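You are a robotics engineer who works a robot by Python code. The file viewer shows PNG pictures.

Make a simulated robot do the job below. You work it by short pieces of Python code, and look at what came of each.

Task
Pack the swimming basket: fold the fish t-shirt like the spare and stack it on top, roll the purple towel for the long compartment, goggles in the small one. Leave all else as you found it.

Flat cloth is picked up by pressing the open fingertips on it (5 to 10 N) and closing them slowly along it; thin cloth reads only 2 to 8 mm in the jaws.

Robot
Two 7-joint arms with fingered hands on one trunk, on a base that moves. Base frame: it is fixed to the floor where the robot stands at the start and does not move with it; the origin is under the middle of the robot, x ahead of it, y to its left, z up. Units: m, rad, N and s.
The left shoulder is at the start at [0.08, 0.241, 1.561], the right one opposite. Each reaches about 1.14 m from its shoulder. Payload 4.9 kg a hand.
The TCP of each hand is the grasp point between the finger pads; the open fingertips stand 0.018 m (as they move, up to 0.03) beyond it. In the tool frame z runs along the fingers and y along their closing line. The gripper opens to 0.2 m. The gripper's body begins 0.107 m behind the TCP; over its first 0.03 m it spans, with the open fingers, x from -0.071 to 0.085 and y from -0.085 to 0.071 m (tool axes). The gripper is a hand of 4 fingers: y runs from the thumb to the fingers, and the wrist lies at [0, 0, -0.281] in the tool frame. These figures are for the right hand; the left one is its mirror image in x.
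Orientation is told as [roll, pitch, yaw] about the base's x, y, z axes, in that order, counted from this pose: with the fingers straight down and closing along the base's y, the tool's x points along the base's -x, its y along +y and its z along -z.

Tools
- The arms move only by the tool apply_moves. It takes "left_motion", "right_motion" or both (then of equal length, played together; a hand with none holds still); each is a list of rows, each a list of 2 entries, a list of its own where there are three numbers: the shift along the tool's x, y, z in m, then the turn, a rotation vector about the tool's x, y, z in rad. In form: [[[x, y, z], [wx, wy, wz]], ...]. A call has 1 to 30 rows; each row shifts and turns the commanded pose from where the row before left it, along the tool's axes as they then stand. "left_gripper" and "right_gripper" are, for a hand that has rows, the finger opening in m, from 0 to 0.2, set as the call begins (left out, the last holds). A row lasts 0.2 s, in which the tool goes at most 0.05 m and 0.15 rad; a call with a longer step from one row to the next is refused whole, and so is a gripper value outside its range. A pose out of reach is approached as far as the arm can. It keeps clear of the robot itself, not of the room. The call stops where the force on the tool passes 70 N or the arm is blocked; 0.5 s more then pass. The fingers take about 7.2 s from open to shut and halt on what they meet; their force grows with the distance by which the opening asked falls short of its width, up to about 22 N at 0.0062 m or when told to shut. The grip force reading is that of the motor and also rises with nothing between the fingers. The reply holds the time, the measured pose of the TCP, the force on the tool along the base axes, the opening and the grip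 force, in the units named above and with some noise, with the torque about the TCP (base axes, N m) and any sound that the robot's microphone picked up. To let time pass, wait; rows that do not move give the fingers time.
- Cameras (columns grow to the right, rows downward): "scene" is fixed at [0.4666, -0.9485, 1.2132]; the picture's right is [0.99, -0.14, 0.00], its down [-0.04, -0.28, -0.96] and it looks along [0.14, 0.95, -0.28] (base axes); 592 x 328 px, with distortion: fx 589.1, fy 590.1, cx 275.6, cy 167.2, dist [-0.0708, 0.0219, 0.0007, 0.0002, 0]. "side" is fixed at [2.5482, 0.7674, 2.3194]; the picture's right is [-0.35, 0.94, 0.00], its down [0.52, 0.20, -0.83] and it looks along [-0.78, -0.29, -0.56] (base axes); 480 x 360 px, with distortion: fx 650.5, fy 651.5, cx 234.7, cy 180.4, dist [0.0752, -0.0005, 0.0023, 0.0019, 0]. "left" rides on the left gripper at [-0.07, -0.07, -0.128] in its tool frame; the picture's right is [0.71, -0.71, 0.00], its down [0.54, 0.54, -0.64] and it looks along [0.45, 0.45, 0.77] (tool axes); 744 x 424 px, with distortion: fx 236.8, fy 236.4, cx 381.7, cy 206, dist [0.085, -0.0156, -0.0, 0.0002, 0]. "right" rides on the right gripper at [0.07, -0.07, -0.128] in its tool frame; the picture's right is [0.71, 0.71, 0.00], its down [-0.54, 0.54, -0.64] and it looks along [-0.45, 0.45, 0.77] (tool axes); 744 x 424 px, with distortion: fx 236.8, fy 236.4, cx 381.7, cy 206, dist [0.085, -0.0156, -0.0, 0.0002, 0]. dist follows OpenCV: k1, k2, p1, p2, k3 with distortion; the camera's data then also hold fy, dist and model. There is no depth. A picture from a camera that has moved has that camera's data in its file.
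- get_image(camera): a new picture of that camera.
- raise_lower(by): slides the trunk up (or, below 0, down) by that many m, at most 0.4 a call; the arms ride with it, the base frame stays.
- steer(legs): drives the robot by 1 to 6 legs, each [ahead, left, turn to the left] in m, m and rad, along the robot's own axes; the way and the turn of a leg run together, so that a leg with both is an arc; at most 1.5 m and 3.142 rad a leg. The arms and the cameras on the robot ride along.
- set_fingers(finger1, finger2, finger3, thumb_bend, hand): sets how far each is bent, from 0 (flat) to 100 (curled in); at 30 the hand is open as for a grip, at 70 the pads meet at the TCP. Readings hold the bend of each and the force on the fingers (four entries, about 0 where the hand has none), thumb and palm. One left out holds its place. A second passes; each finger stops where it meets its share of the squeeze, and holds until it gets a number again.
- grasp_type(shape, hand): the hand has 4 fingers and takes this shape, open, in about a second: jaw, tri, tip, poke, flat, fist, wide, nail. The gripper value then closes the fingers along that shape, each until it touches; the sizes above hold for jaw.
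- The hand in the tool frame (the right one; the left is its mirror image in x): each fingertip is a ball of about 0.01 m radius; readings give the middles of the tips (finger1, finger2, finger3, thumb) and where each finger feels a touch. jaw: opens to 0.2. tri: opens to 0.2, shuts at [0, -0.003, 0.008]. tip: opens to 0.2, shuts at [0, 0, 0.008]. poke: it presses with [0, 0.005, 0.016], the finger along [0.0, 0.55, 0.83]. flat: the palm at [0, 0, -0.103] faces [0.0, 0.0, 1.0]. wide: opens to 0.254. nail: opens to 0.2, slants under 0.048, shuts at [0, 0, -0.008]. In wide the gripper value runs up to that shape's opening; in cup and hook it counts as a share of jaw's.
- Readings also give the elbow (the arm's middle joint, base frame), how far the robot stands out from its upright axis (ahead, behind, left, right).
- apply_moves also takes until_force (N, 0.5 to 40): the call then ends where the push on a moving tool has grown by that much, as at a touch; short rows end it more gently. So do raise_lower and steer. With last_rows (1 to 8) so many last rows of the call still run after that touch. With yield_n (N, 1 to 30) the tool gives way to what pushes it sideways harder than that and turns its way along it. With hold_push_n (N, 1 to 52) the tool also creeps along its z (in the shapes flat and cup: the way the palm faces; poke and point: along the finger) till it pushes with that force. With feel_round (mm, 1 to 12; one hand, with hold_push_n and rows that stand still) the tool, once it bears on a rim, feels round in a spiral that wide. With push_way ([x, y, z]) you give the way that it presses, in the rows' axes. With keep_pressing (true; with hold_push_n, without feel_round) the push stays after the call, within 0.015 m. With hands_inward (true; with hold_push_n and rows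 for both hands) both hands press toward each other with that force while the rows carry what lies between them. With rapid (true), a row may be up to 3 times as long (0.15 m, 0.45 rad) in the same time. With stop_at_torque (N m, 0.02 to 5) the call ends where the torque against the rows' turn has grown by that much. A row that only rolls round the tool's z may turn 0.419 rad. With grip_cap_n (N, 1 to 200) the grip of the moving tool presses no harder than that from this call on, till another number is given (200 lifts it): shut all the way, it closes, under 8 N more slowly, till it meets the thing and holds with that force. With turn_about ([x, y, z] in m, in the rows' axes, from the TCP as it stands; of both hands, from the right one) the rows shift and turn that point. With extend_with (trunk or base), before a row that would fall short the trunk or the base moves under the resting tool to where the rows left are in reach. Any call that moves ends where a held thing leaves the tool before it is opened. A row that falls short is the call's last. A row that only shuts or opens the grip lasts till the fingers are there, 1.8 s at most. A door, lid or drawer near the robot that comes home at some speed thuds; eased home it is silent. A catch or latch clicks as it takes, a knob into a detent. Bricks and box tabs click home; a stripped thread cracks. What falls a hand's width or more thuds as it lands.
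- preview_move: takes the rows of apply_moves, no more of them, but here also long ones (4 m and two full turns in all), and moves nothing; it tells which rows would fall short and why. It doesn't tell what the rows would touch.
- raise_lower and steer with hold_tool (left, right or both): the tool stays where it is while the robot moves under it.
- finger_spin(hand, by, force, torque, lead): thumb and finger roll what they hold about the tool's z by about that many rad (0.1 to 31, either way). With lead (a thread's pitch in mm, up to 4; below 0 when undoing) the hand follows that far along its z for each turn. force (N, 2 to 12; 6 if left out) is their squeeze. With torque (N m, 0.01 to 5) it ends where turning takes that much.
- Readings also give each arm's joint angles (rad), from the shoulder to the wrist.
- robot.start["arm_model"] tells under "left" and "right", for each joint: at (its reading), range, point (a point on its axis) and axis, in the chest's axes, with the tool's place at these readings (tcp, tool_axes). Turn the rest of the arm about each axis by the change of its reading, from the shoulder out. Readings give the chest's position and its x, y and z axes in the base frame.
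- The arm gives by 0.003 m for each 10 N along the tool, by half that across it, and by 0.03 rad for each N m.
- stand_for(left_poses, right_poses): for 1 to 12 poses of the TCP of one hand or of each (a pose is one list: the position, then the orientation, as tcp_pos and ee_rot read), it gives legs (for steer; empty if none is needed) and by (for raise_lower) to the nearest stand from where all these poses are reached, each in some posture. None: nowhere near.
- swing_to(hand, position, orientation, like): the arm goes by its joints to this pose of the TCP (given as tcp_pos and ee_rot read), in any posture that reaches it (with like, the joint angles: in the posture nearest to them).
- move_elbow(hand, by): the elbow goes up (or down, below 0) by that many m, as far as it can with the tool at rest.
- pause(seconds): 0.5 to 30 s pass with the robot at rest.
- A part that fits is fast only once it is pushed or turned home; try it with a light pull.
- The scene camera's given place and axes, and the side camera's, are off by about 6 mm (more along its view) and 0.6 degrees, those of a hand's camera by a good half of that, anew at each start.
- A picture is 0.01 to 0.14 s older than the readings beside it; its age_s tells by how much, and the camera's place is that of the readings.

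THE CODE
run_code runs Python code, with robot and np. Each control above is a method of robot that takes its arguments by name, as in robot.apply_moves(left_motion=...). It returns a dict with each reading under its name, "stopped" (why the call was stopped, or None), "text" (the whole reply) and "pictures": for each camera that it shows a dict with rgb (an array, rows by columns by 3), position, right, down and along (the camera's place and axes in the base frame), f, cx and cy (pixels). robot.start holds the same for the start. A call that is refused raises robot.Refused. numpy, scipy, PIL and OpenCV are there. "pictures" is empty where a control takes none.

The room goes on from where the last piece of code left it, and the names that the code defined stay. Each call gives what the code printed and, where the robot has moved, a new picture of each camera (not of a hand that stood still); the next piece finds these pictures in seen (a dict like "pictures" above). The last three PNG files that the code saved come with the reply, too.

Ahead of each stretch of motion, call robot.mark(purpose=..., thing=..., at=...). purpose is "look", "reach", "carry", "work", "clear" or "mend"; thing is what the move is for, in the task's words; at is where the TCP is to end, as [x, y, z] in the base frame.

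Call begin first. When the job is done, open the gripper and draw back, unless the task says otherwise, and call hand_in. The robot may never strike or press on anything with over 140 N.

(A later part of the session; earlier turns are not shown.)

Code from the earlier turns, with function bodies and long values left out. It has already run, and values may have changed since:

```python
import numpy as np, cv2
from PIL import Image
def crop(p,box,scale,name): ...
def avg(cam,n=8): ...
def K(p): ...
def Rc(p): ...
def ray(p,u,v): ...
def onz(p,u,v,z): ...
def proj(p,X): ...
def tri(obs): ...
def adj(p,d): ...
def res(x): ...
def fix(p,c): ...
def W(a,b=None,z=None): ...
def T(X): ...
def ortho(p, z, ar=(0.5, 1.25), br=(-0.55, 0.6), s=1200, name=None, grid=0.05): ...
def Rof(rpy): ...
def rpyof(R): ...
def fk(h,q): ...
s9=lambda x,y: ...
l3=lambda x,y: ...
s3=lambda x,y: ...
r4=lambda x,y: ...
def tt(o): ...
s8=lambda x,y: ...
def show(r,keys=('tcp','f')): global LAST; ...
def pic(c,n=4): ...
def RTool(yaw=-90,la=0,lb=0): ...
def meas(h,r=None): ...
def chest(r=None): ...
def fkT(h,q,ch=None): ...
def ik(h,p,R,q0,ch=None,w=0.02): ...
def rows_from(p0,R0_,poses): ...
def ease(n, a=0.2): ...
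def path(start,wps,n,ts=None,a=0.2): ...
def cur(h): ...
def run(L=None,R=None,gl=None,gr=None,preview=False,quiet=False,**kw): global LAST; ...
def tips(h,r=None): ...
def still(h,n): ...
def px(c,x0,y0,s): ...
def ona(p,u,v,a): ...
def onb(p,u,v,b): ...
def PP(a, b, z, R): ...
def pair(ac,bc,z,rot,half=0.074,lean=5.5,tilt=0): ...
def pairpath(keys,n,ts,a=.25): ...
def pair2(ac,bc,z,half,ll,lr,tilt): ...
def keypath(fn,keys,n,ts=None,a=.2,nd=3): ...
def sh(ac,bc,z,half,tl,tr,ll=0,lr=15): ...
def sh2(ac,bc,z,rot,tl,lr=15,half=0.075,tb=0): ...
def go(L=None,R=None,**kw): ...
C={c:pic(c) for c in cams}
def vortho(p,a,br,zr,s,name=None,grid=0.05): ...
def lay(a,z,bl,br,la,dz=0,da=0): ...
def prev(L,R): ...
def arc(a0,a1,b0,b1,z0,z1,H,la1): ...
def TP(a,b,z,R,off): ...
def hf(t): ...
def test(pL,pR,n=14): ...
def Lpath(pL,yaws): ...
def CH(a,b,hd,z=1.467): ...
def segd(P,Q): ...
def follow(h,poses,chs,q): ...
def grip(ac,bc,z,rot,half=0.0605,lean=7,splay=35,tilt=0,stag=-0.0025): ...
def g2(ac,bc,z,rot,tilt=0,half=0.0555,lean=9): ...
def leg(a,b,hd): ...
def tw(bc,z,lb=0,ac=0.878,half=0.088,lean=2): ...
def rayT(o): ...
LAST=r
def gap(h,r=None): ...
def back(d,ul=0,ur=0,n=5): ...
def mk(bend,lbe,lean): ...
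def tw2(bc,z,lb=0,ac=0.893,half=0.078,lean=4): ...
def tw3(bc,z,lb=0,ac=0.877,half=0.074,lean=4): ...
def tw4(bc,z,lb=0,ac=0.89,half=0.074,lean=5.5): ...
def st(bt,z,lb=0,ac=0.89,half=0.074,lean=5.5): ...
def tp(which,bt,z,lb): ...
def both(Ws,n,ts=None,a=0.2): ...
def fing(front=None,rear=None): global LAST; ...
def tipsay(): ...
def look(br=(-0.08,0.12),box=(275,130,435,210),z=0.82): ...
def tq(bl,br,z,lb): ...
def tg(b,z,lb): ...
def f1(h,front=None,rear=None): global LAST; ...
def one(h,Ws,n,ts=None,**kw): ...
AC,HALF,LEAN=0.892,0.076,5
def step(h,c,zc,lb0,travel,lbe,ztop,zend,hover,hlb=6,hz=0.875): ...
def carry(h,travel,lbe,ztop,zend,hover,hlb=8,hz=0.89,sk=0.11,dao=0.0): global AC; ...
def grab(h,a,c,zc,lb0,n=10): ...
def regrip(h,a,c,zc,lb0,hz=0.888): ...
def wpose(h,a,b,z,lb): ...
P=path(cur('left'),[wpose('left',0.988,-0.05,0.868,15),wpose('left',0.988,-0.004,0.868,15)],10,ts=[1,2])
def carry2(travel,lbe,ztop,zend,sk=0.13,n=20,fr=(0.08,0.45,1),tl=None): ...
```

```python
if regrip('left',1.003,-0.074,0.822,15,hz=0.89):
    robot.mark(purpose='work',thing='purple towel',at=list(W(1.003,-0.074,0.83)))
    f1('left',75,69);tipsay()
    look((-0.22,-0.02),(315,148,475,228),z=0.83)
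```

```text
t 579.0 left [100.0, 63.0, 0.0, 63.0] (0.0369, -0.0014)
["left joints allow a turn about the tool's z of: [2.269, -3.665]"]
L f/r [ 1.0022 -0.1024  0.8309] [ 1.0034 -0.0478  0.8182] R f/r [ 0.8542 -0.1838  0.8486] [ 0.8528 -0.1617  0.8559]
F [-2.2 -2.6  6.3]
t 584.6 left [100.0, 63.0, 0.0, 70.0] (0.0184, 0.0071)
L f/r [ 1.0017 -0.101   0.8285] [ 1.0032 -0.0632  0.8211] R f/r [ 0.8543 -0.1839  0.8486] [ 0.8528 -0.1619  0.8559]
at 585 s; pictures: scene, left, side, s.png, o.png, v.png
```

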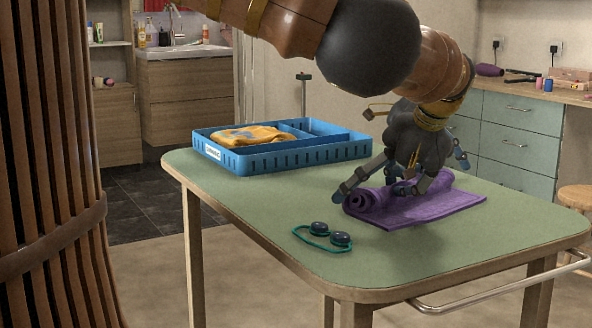

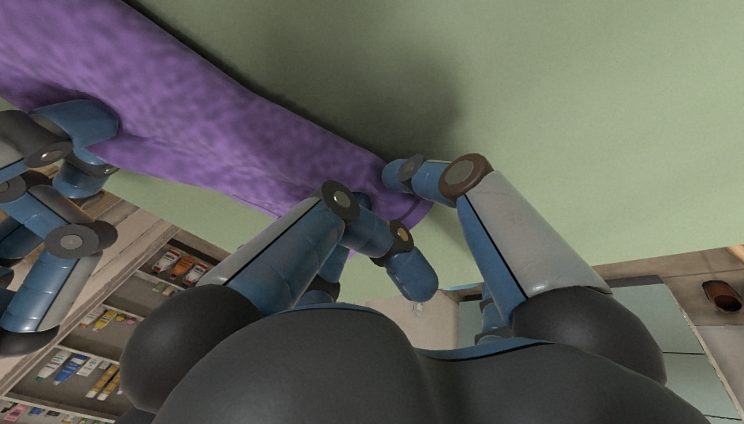

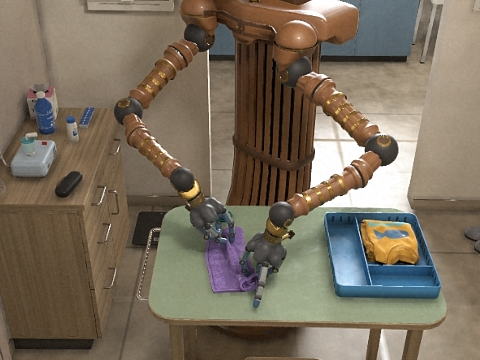

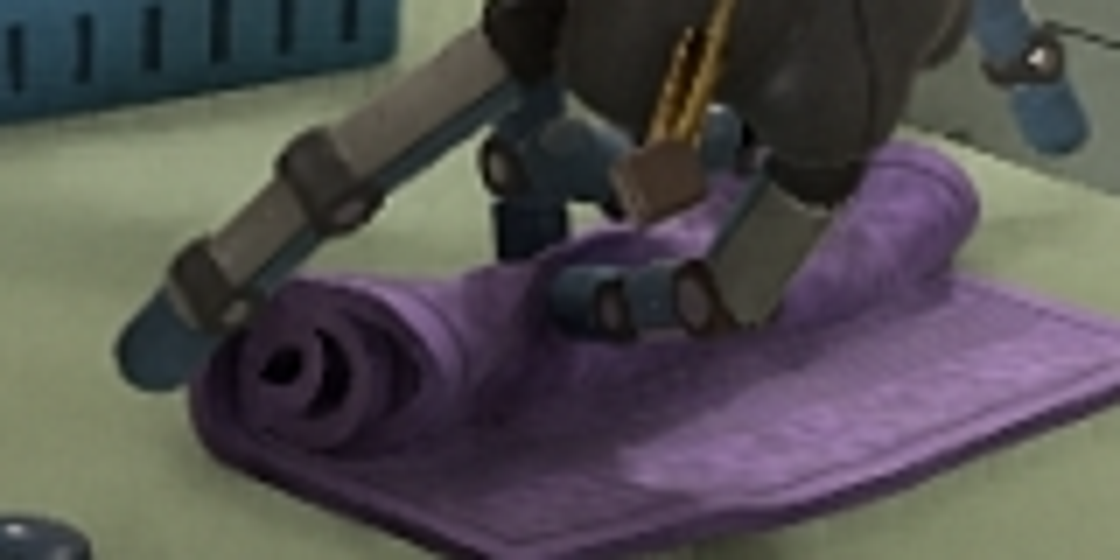

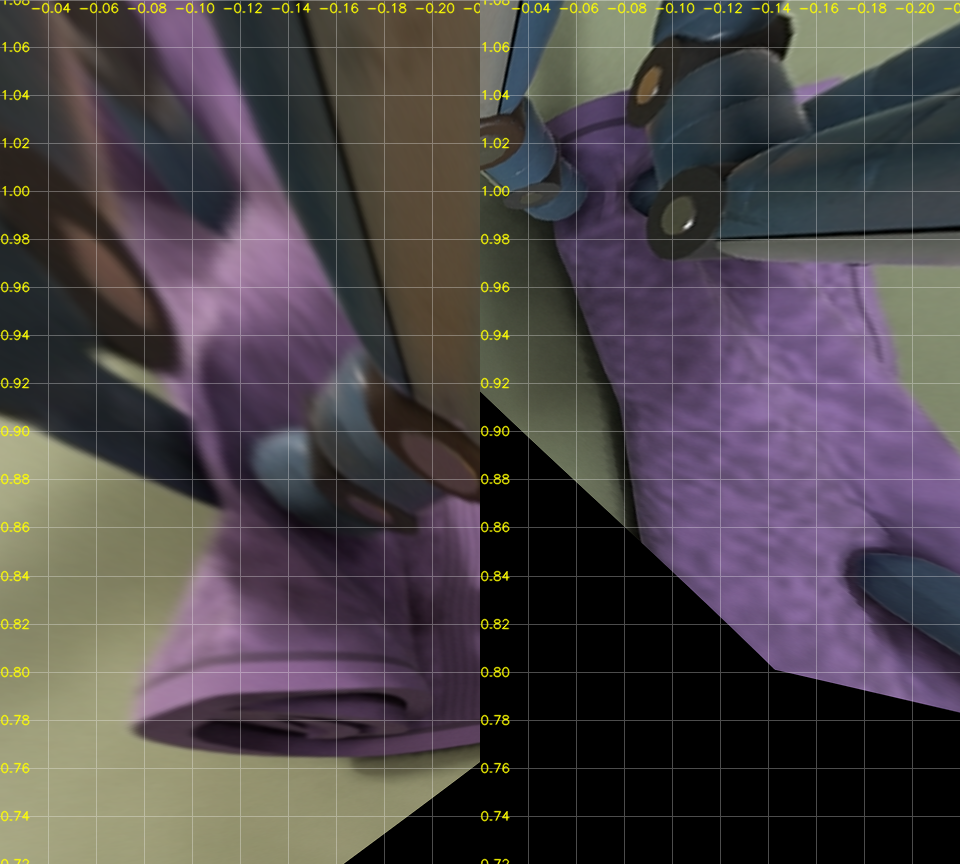

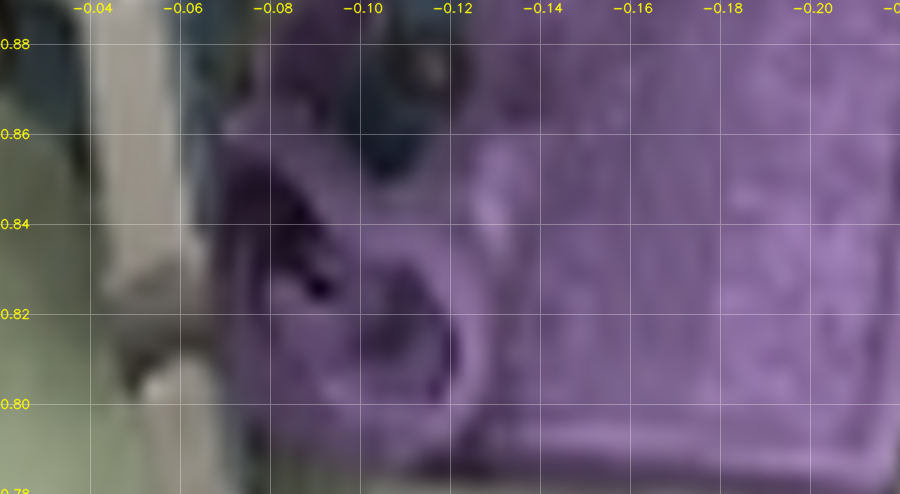

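```python
robot.mark(purpose='reach',thing='purple towel',at=list(W(0.853,-0.1,0.89)))
f1('right',62,62)
P=path(cur('right'),[wpose('right',0.853,-0.186,0.88,-22),wpose('right',0.853,-0.145,0.895,2),wpose('right',0.853,-0.10,0.882,14)],13,ts=[1,2.2,3.4])
prev(None,P)
go(None,P,quiet=True);tipsay()
look((-0.22,-0.02),(315,148,475,228),z=0.825)
```

```text
t 585.9 right [6.0, 61.0, 100.0, 62.0] (0.0406, 0.002)
right_motion 13 max step 0.016 0.114
every row is in reach
right fingertips at the last pose, as now bent (base frame): [[0.705, 0.139, 0.887], [0.829, 0.213, 0.872], [0.804, 0.188, 0.943], [0.848, 0.158, 0.89]]
["right joints allow a turn about the tool's z of: [3.491, -2.443]"]
L f/r [ 1.002  -0.0974  0.8284] [ 1.0032 -0.0631  0.8211] R f/r [ 0.8529 -0.1285  0.8889] [ 0.8527 -0.0694  0.8745]
at 589 s; pictures: scene, right, side, s.png, o.png, v.png
```

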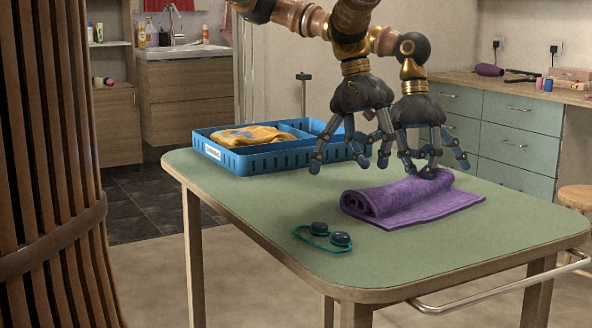

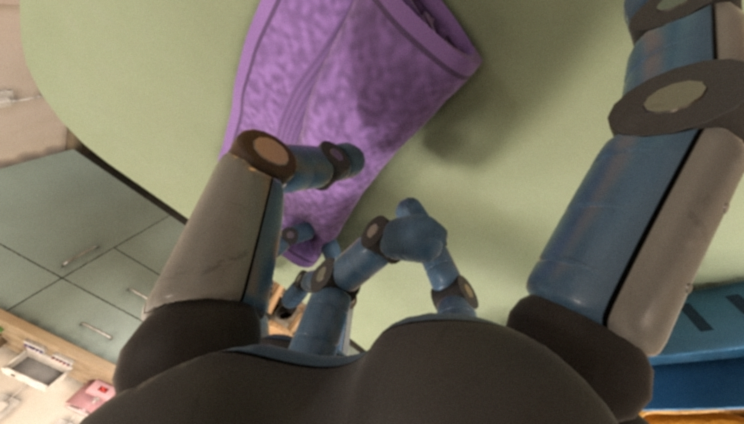

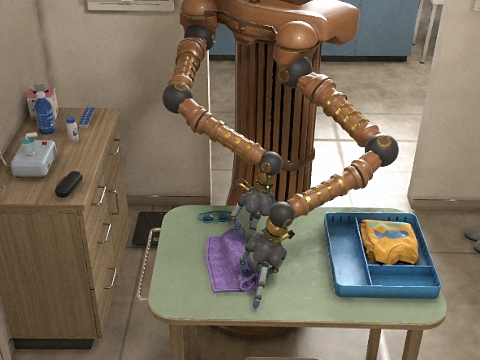

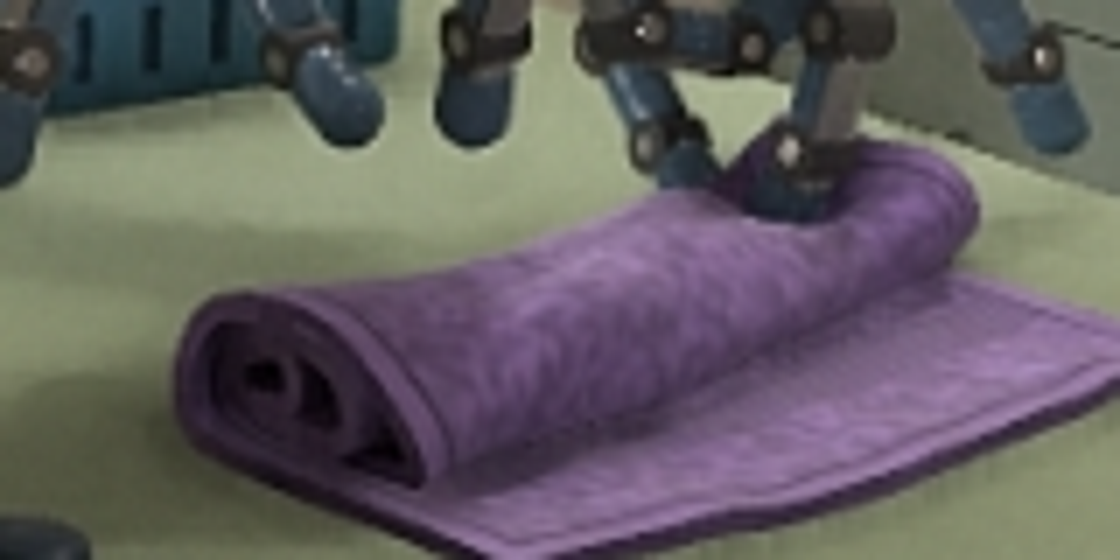

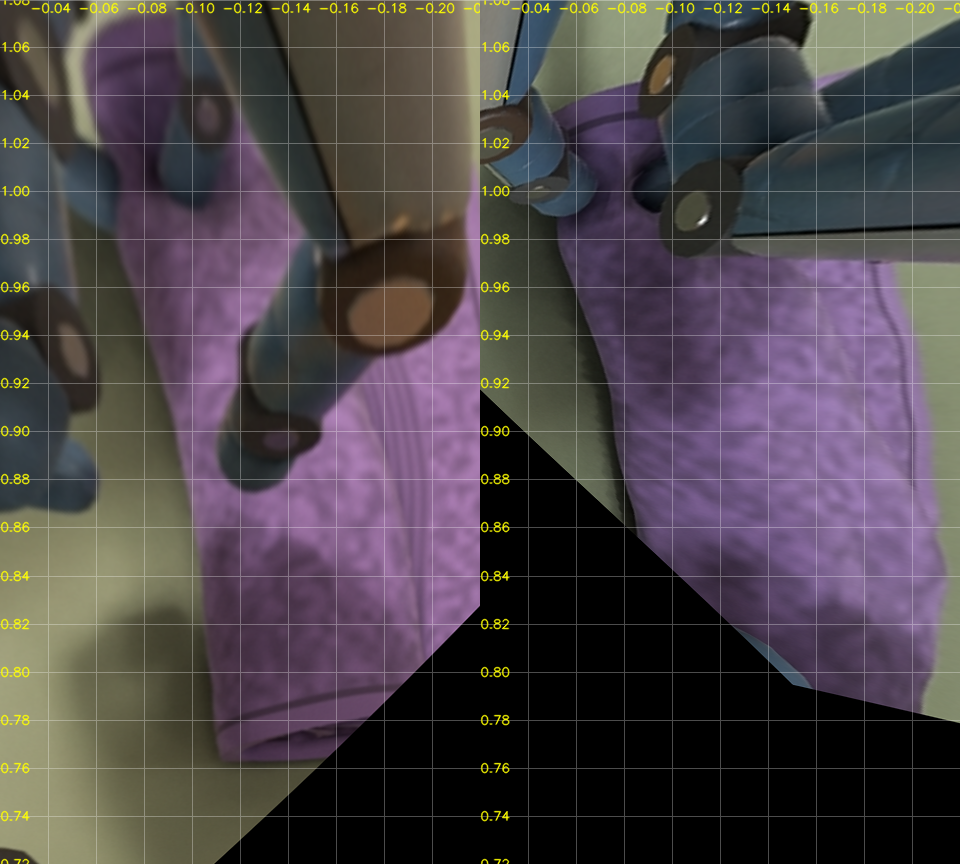

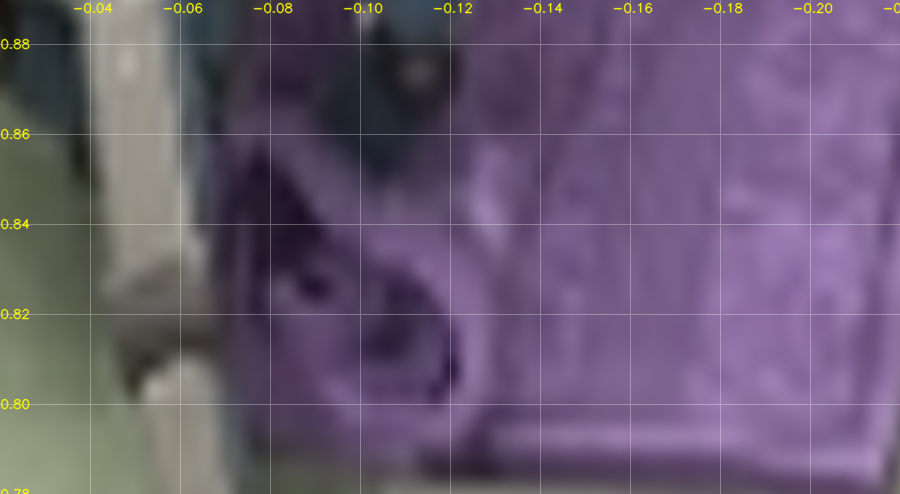

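```python
tipsay()
```

```text
L f/r [ 1.002  -0.0974  0.8284] [ 1.0032 -0.0631  0.8211] R f/r [ 0.8529 -0.1285  0.8889] [ 0.8527 -0.0694  0.8745]
at 589 s; pictures: none, as the robot has not moved
```

```python
look(br=(-0.30,0.0),box=(330,120,520,215),z=0.83)
Image.fromarray(C['side']['rgb']).resize((1440,1080),Image.LANCZOS).save('v.png')
```

```text
at 589 s; pictures: s.png, o.png, v.png
```

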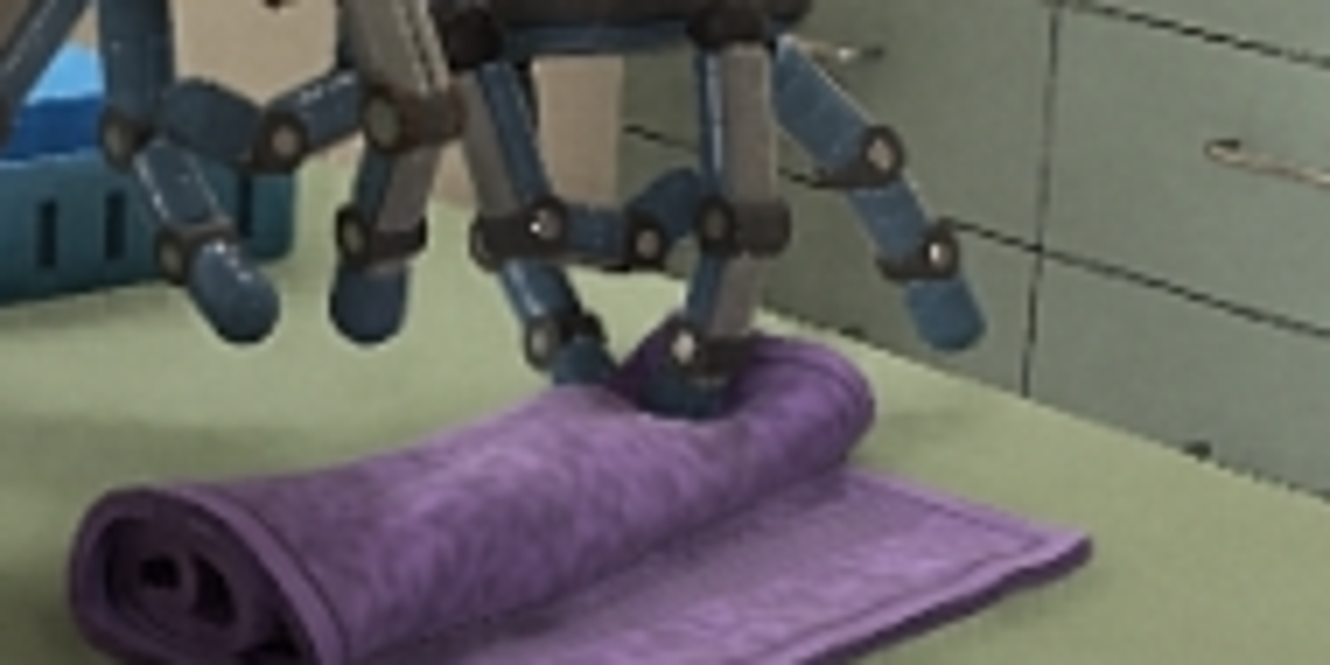

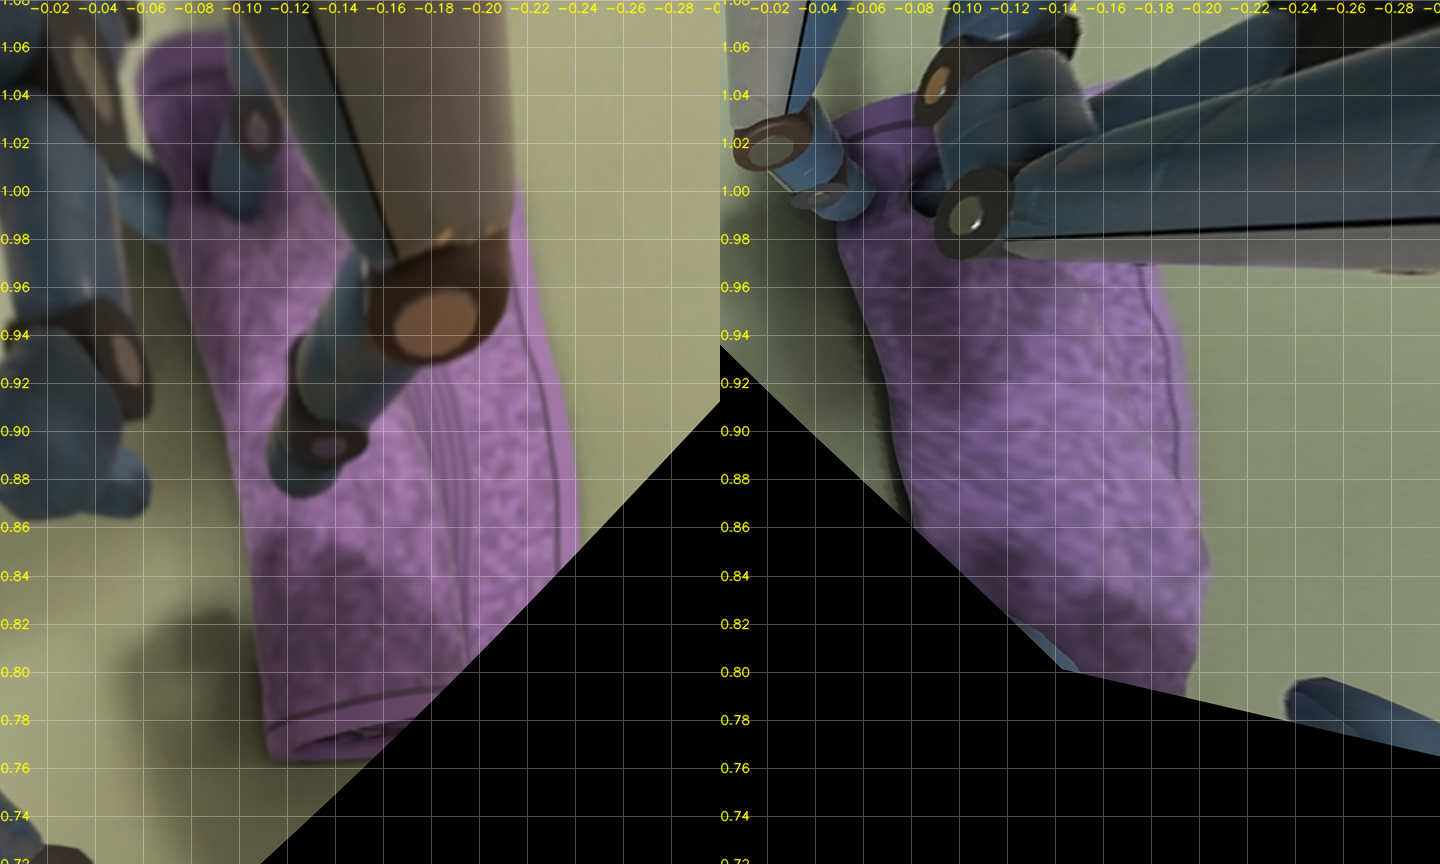

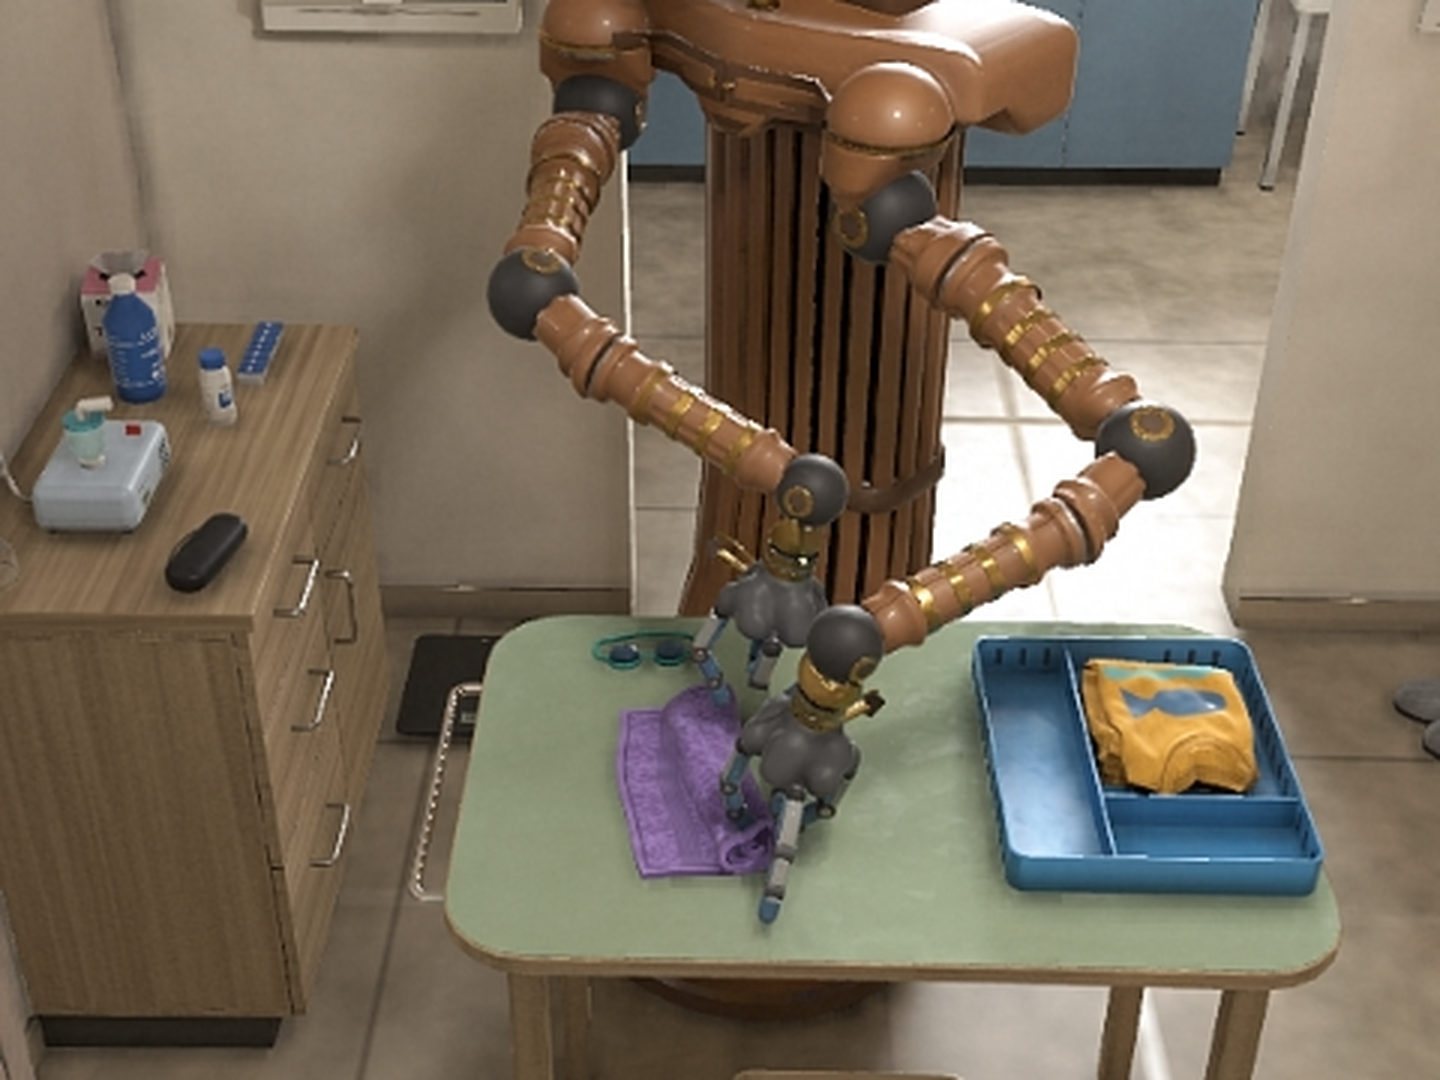

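```python
ok=grab('right',0.853,-0.114,0.8225,15)
tipsay();print(gap('left'),gap('right'),LAST['left_bend'],LAST['right_bend'])
look(br=(-0.30,0.0),box=(310,130,500,225),z=0.83)
```

```text
["right joints allow a turn about the tool's z of: [4.189, -2.443]"]
L f/r [ 1.0019 -0.0973  0.8284] [ 1.0032 -0.0629  0.8211] R f/r [ 0.8527 -0.1421  0.8311] [ 0.8521 -0.0842  0.8152]
F [-0.4 -1.4  6.2]
t 592.5 right [6.0, 65.0, 100.0, 70.0] (0.0105, 0.0044)
L f/r [ 1.0031 -0.0964  0.8276] [ 1.0031 -0.063   0.8212] R f/r [ 0.8541 -0.1251  0.8286] [ 0.8528 -0.0966  0.8171]
(0.0139, 0.0049) (0.0105, 0.0044) [100.0, 64.0, 0.0, 70.0] [6.0, 65.0, 100.0, 70.0]
at 592 s; pictures: scene, right, side, s.png, o.png, v.png
```

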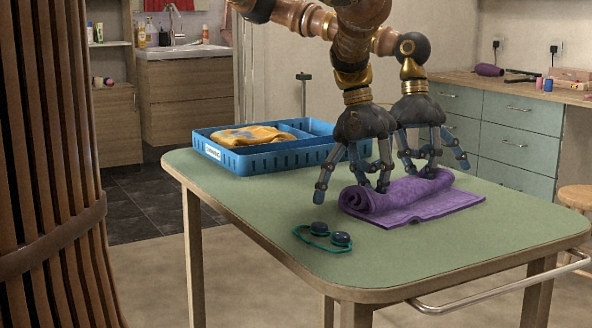

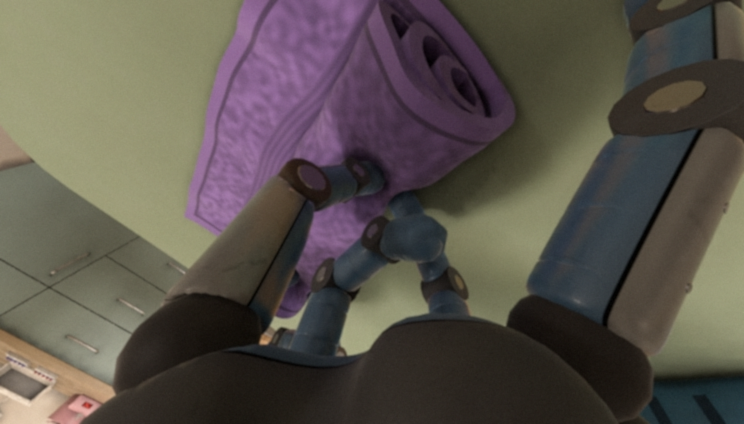

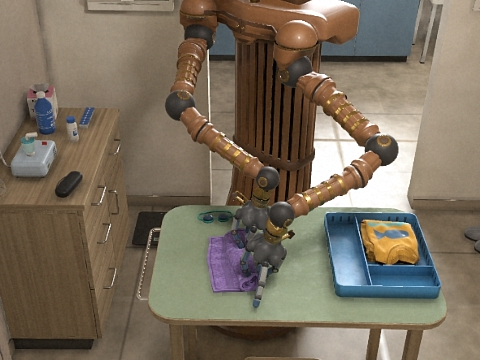

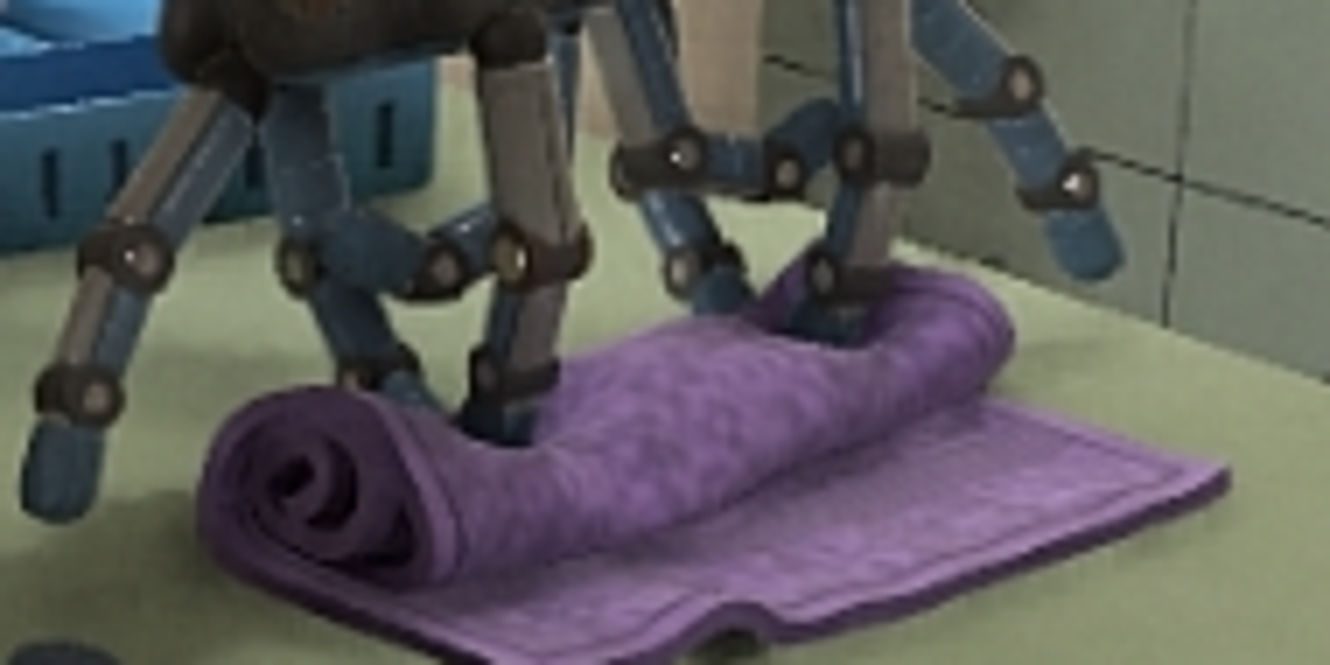

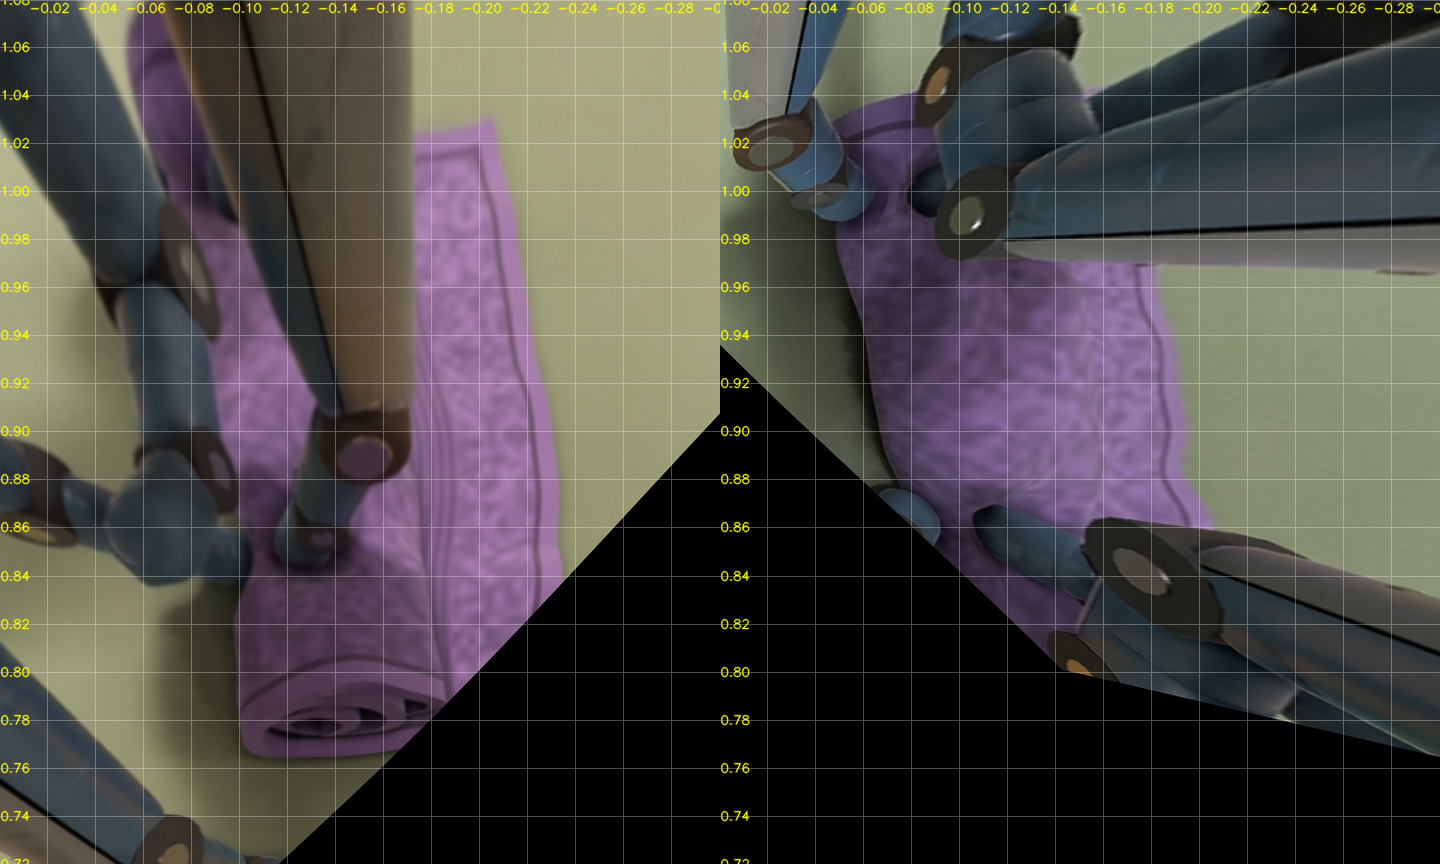

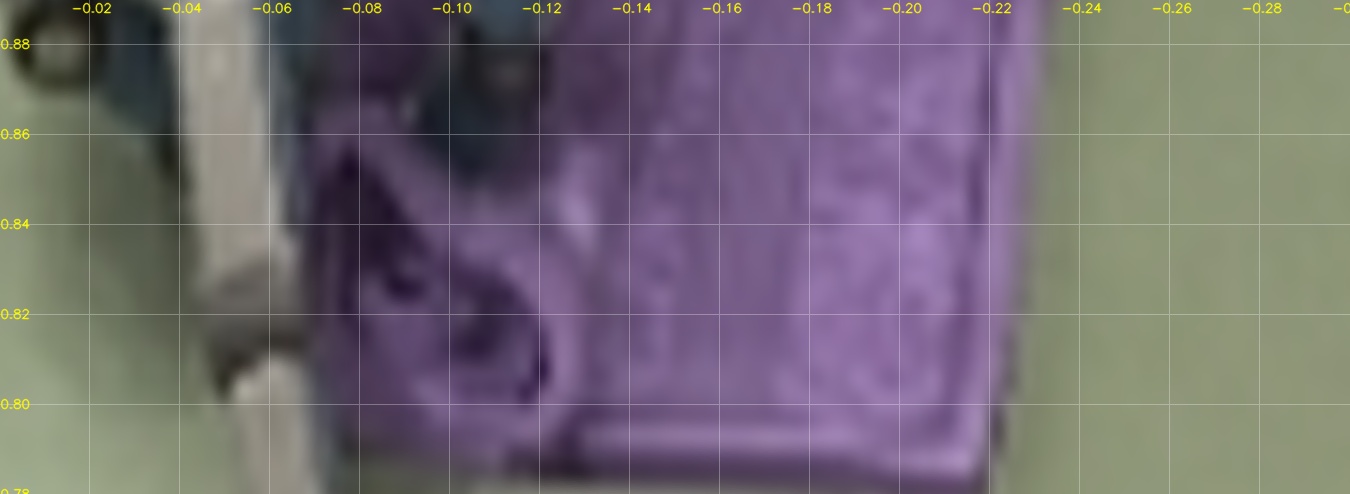

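```python
o=carry2(0.135,-32,0.877,0.852)
look(br=(-0.36,-0.06),box=(330,130,520,235),z=0.83)
```

```text
["left joints allow a turn about the tool's z of: [2.618, -3.316]", "right joints allow a turn about the tool's z of: [4.712, -1.745]"]
t 597.0 stopped None
left T [ 1.0217 -0.2152  0.8619] rpyT [ -32.3   -4.1 -177.4] F [0.8 0.2 1.2] w 0.0589 gf 0.0 ff [0.0, 0.0, 0.0, 0.0, 0.1, 0.0]
right T [ 0.8701 -0.255   0.8581] rpyT [32.1 -4.5 -2.9] F [-0.4  1.9  0.2] w 0.1258 gf 0.1 ff [0.0, 0.0, 0.0, 0.0, 0.1, 0.0]
L f/r [ 1.02   -0.2205  0.8516] [ 1.021  -0.1955  0.8625] R f/r [ 0.8706 -0.2584  0.8478] [ 0.8712 -0.2347  0.8576]
(0.007, -0.0035) (0.0053, 0.0042)
at 597 s; pictures: scene, right, left, side, s.png, o.png, v.png
```

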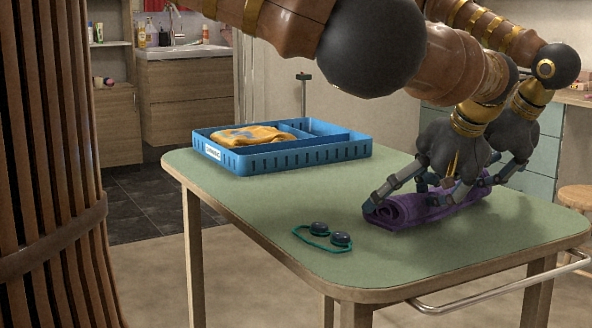

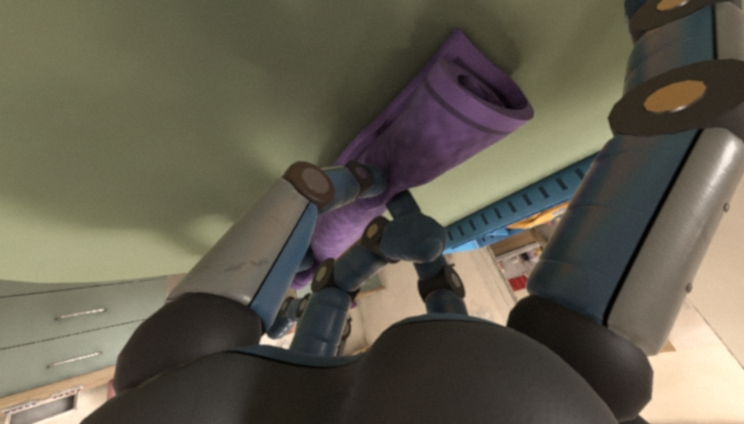

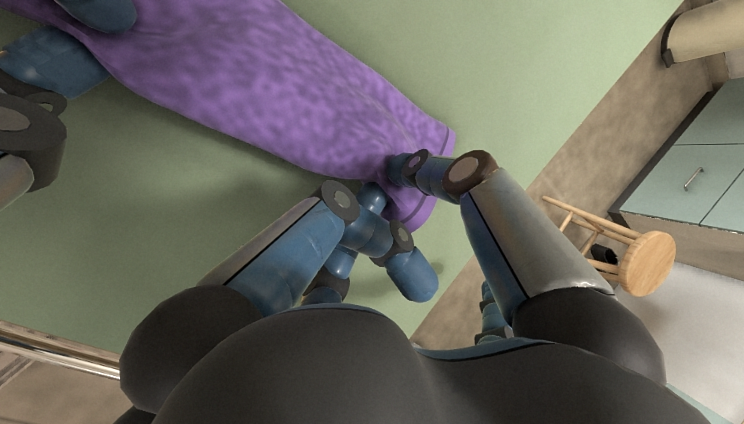

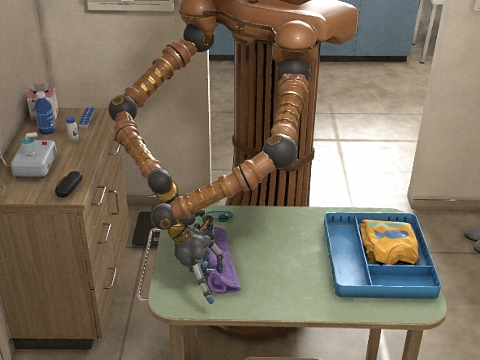

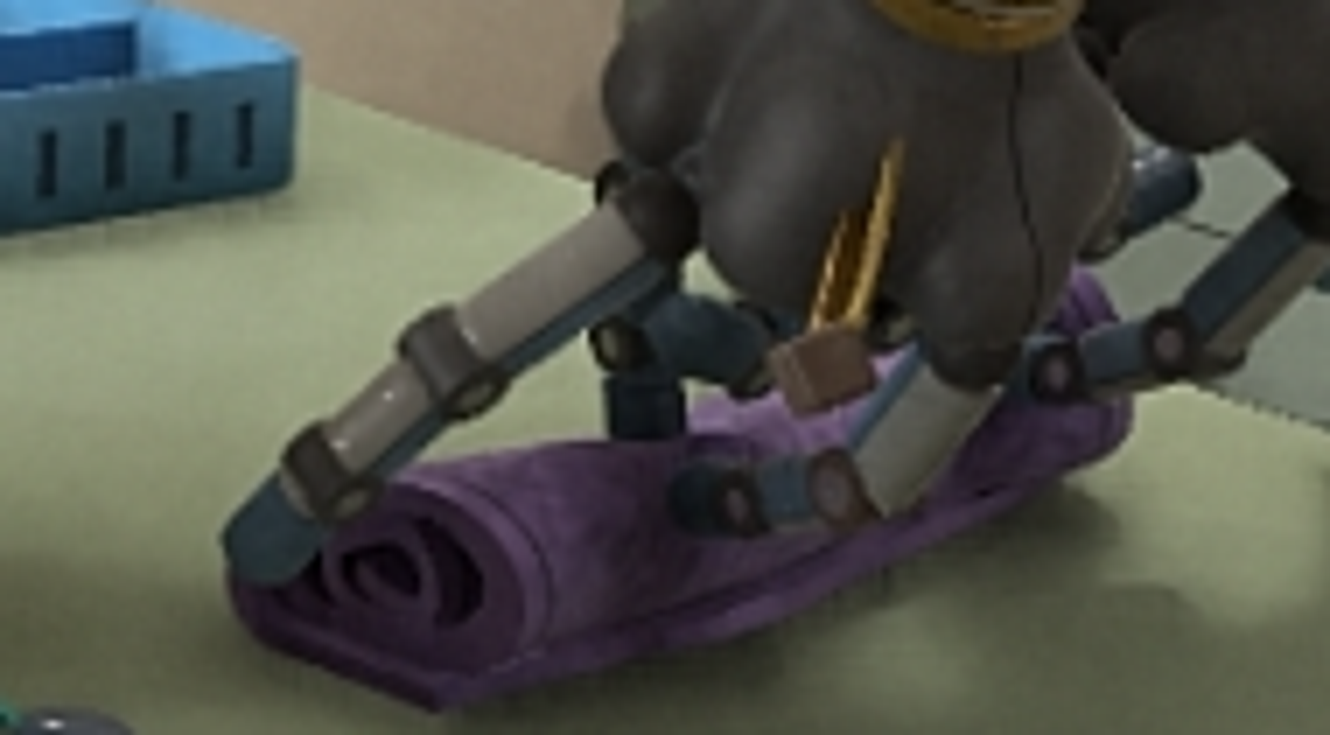

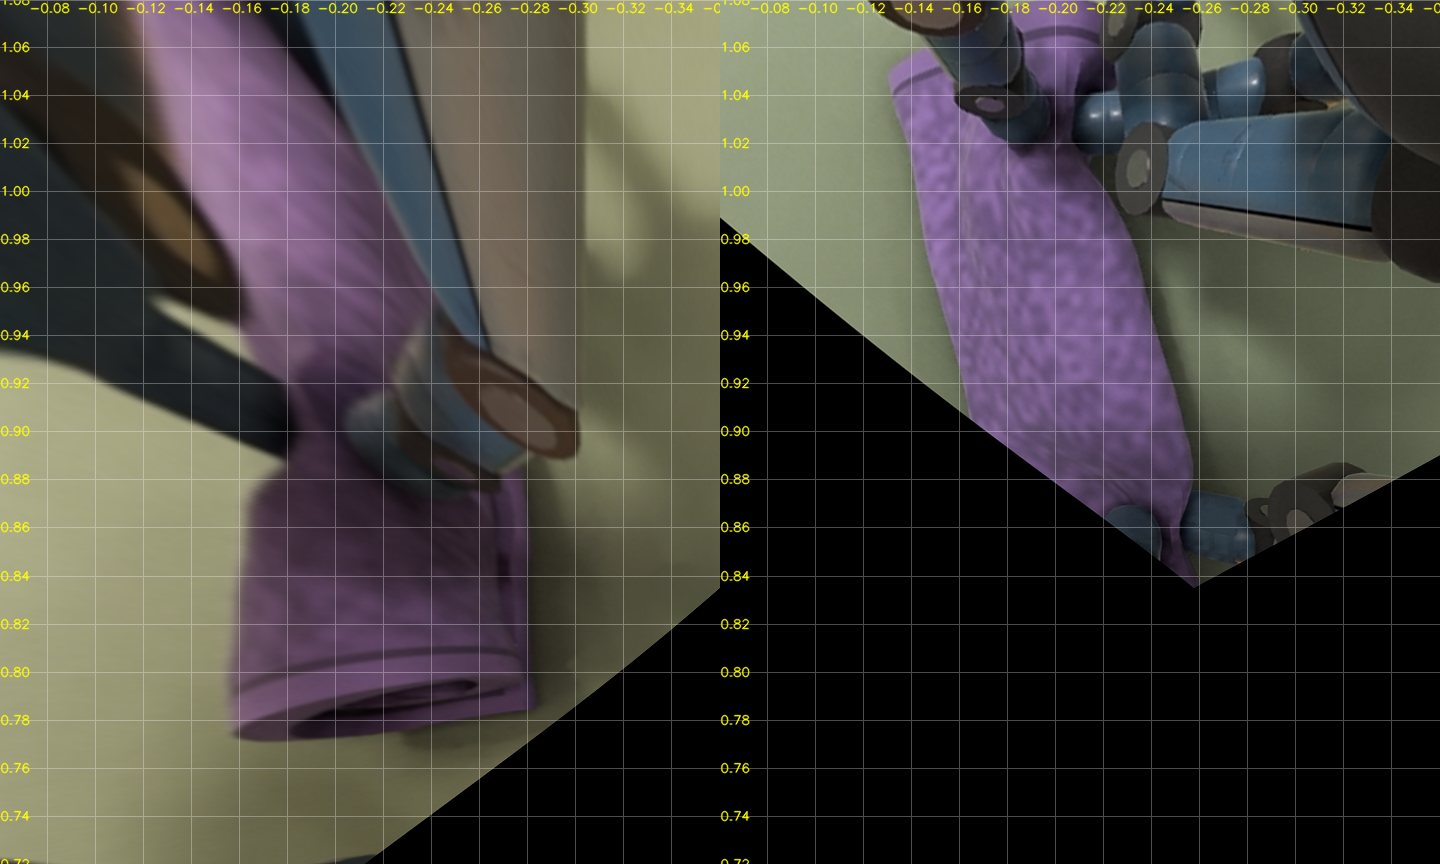

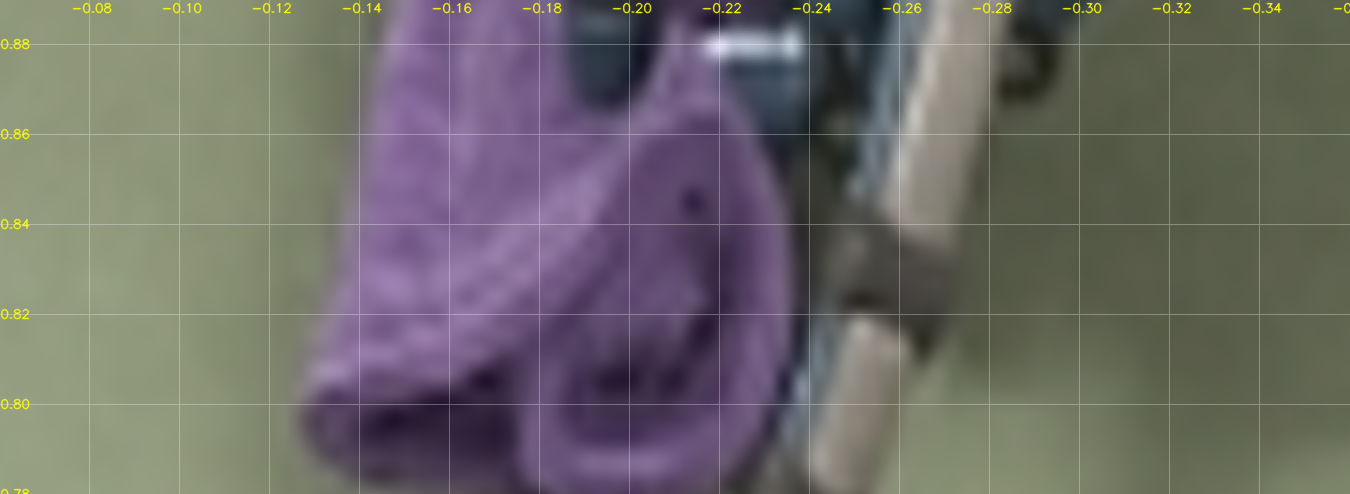

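```python
for c in ['scene','side','right','left']: C[c]=pic(c,8)
crop(C['side'],(190,235,260,305),14,'s.png')
crop(C['scene'],(355,160,505,240),9,'o.png')
crop(C['right'],(280,10,560,320),3,'v.png')
```

```text
at 597 s; pictures: s.png, o.png, v.png
```

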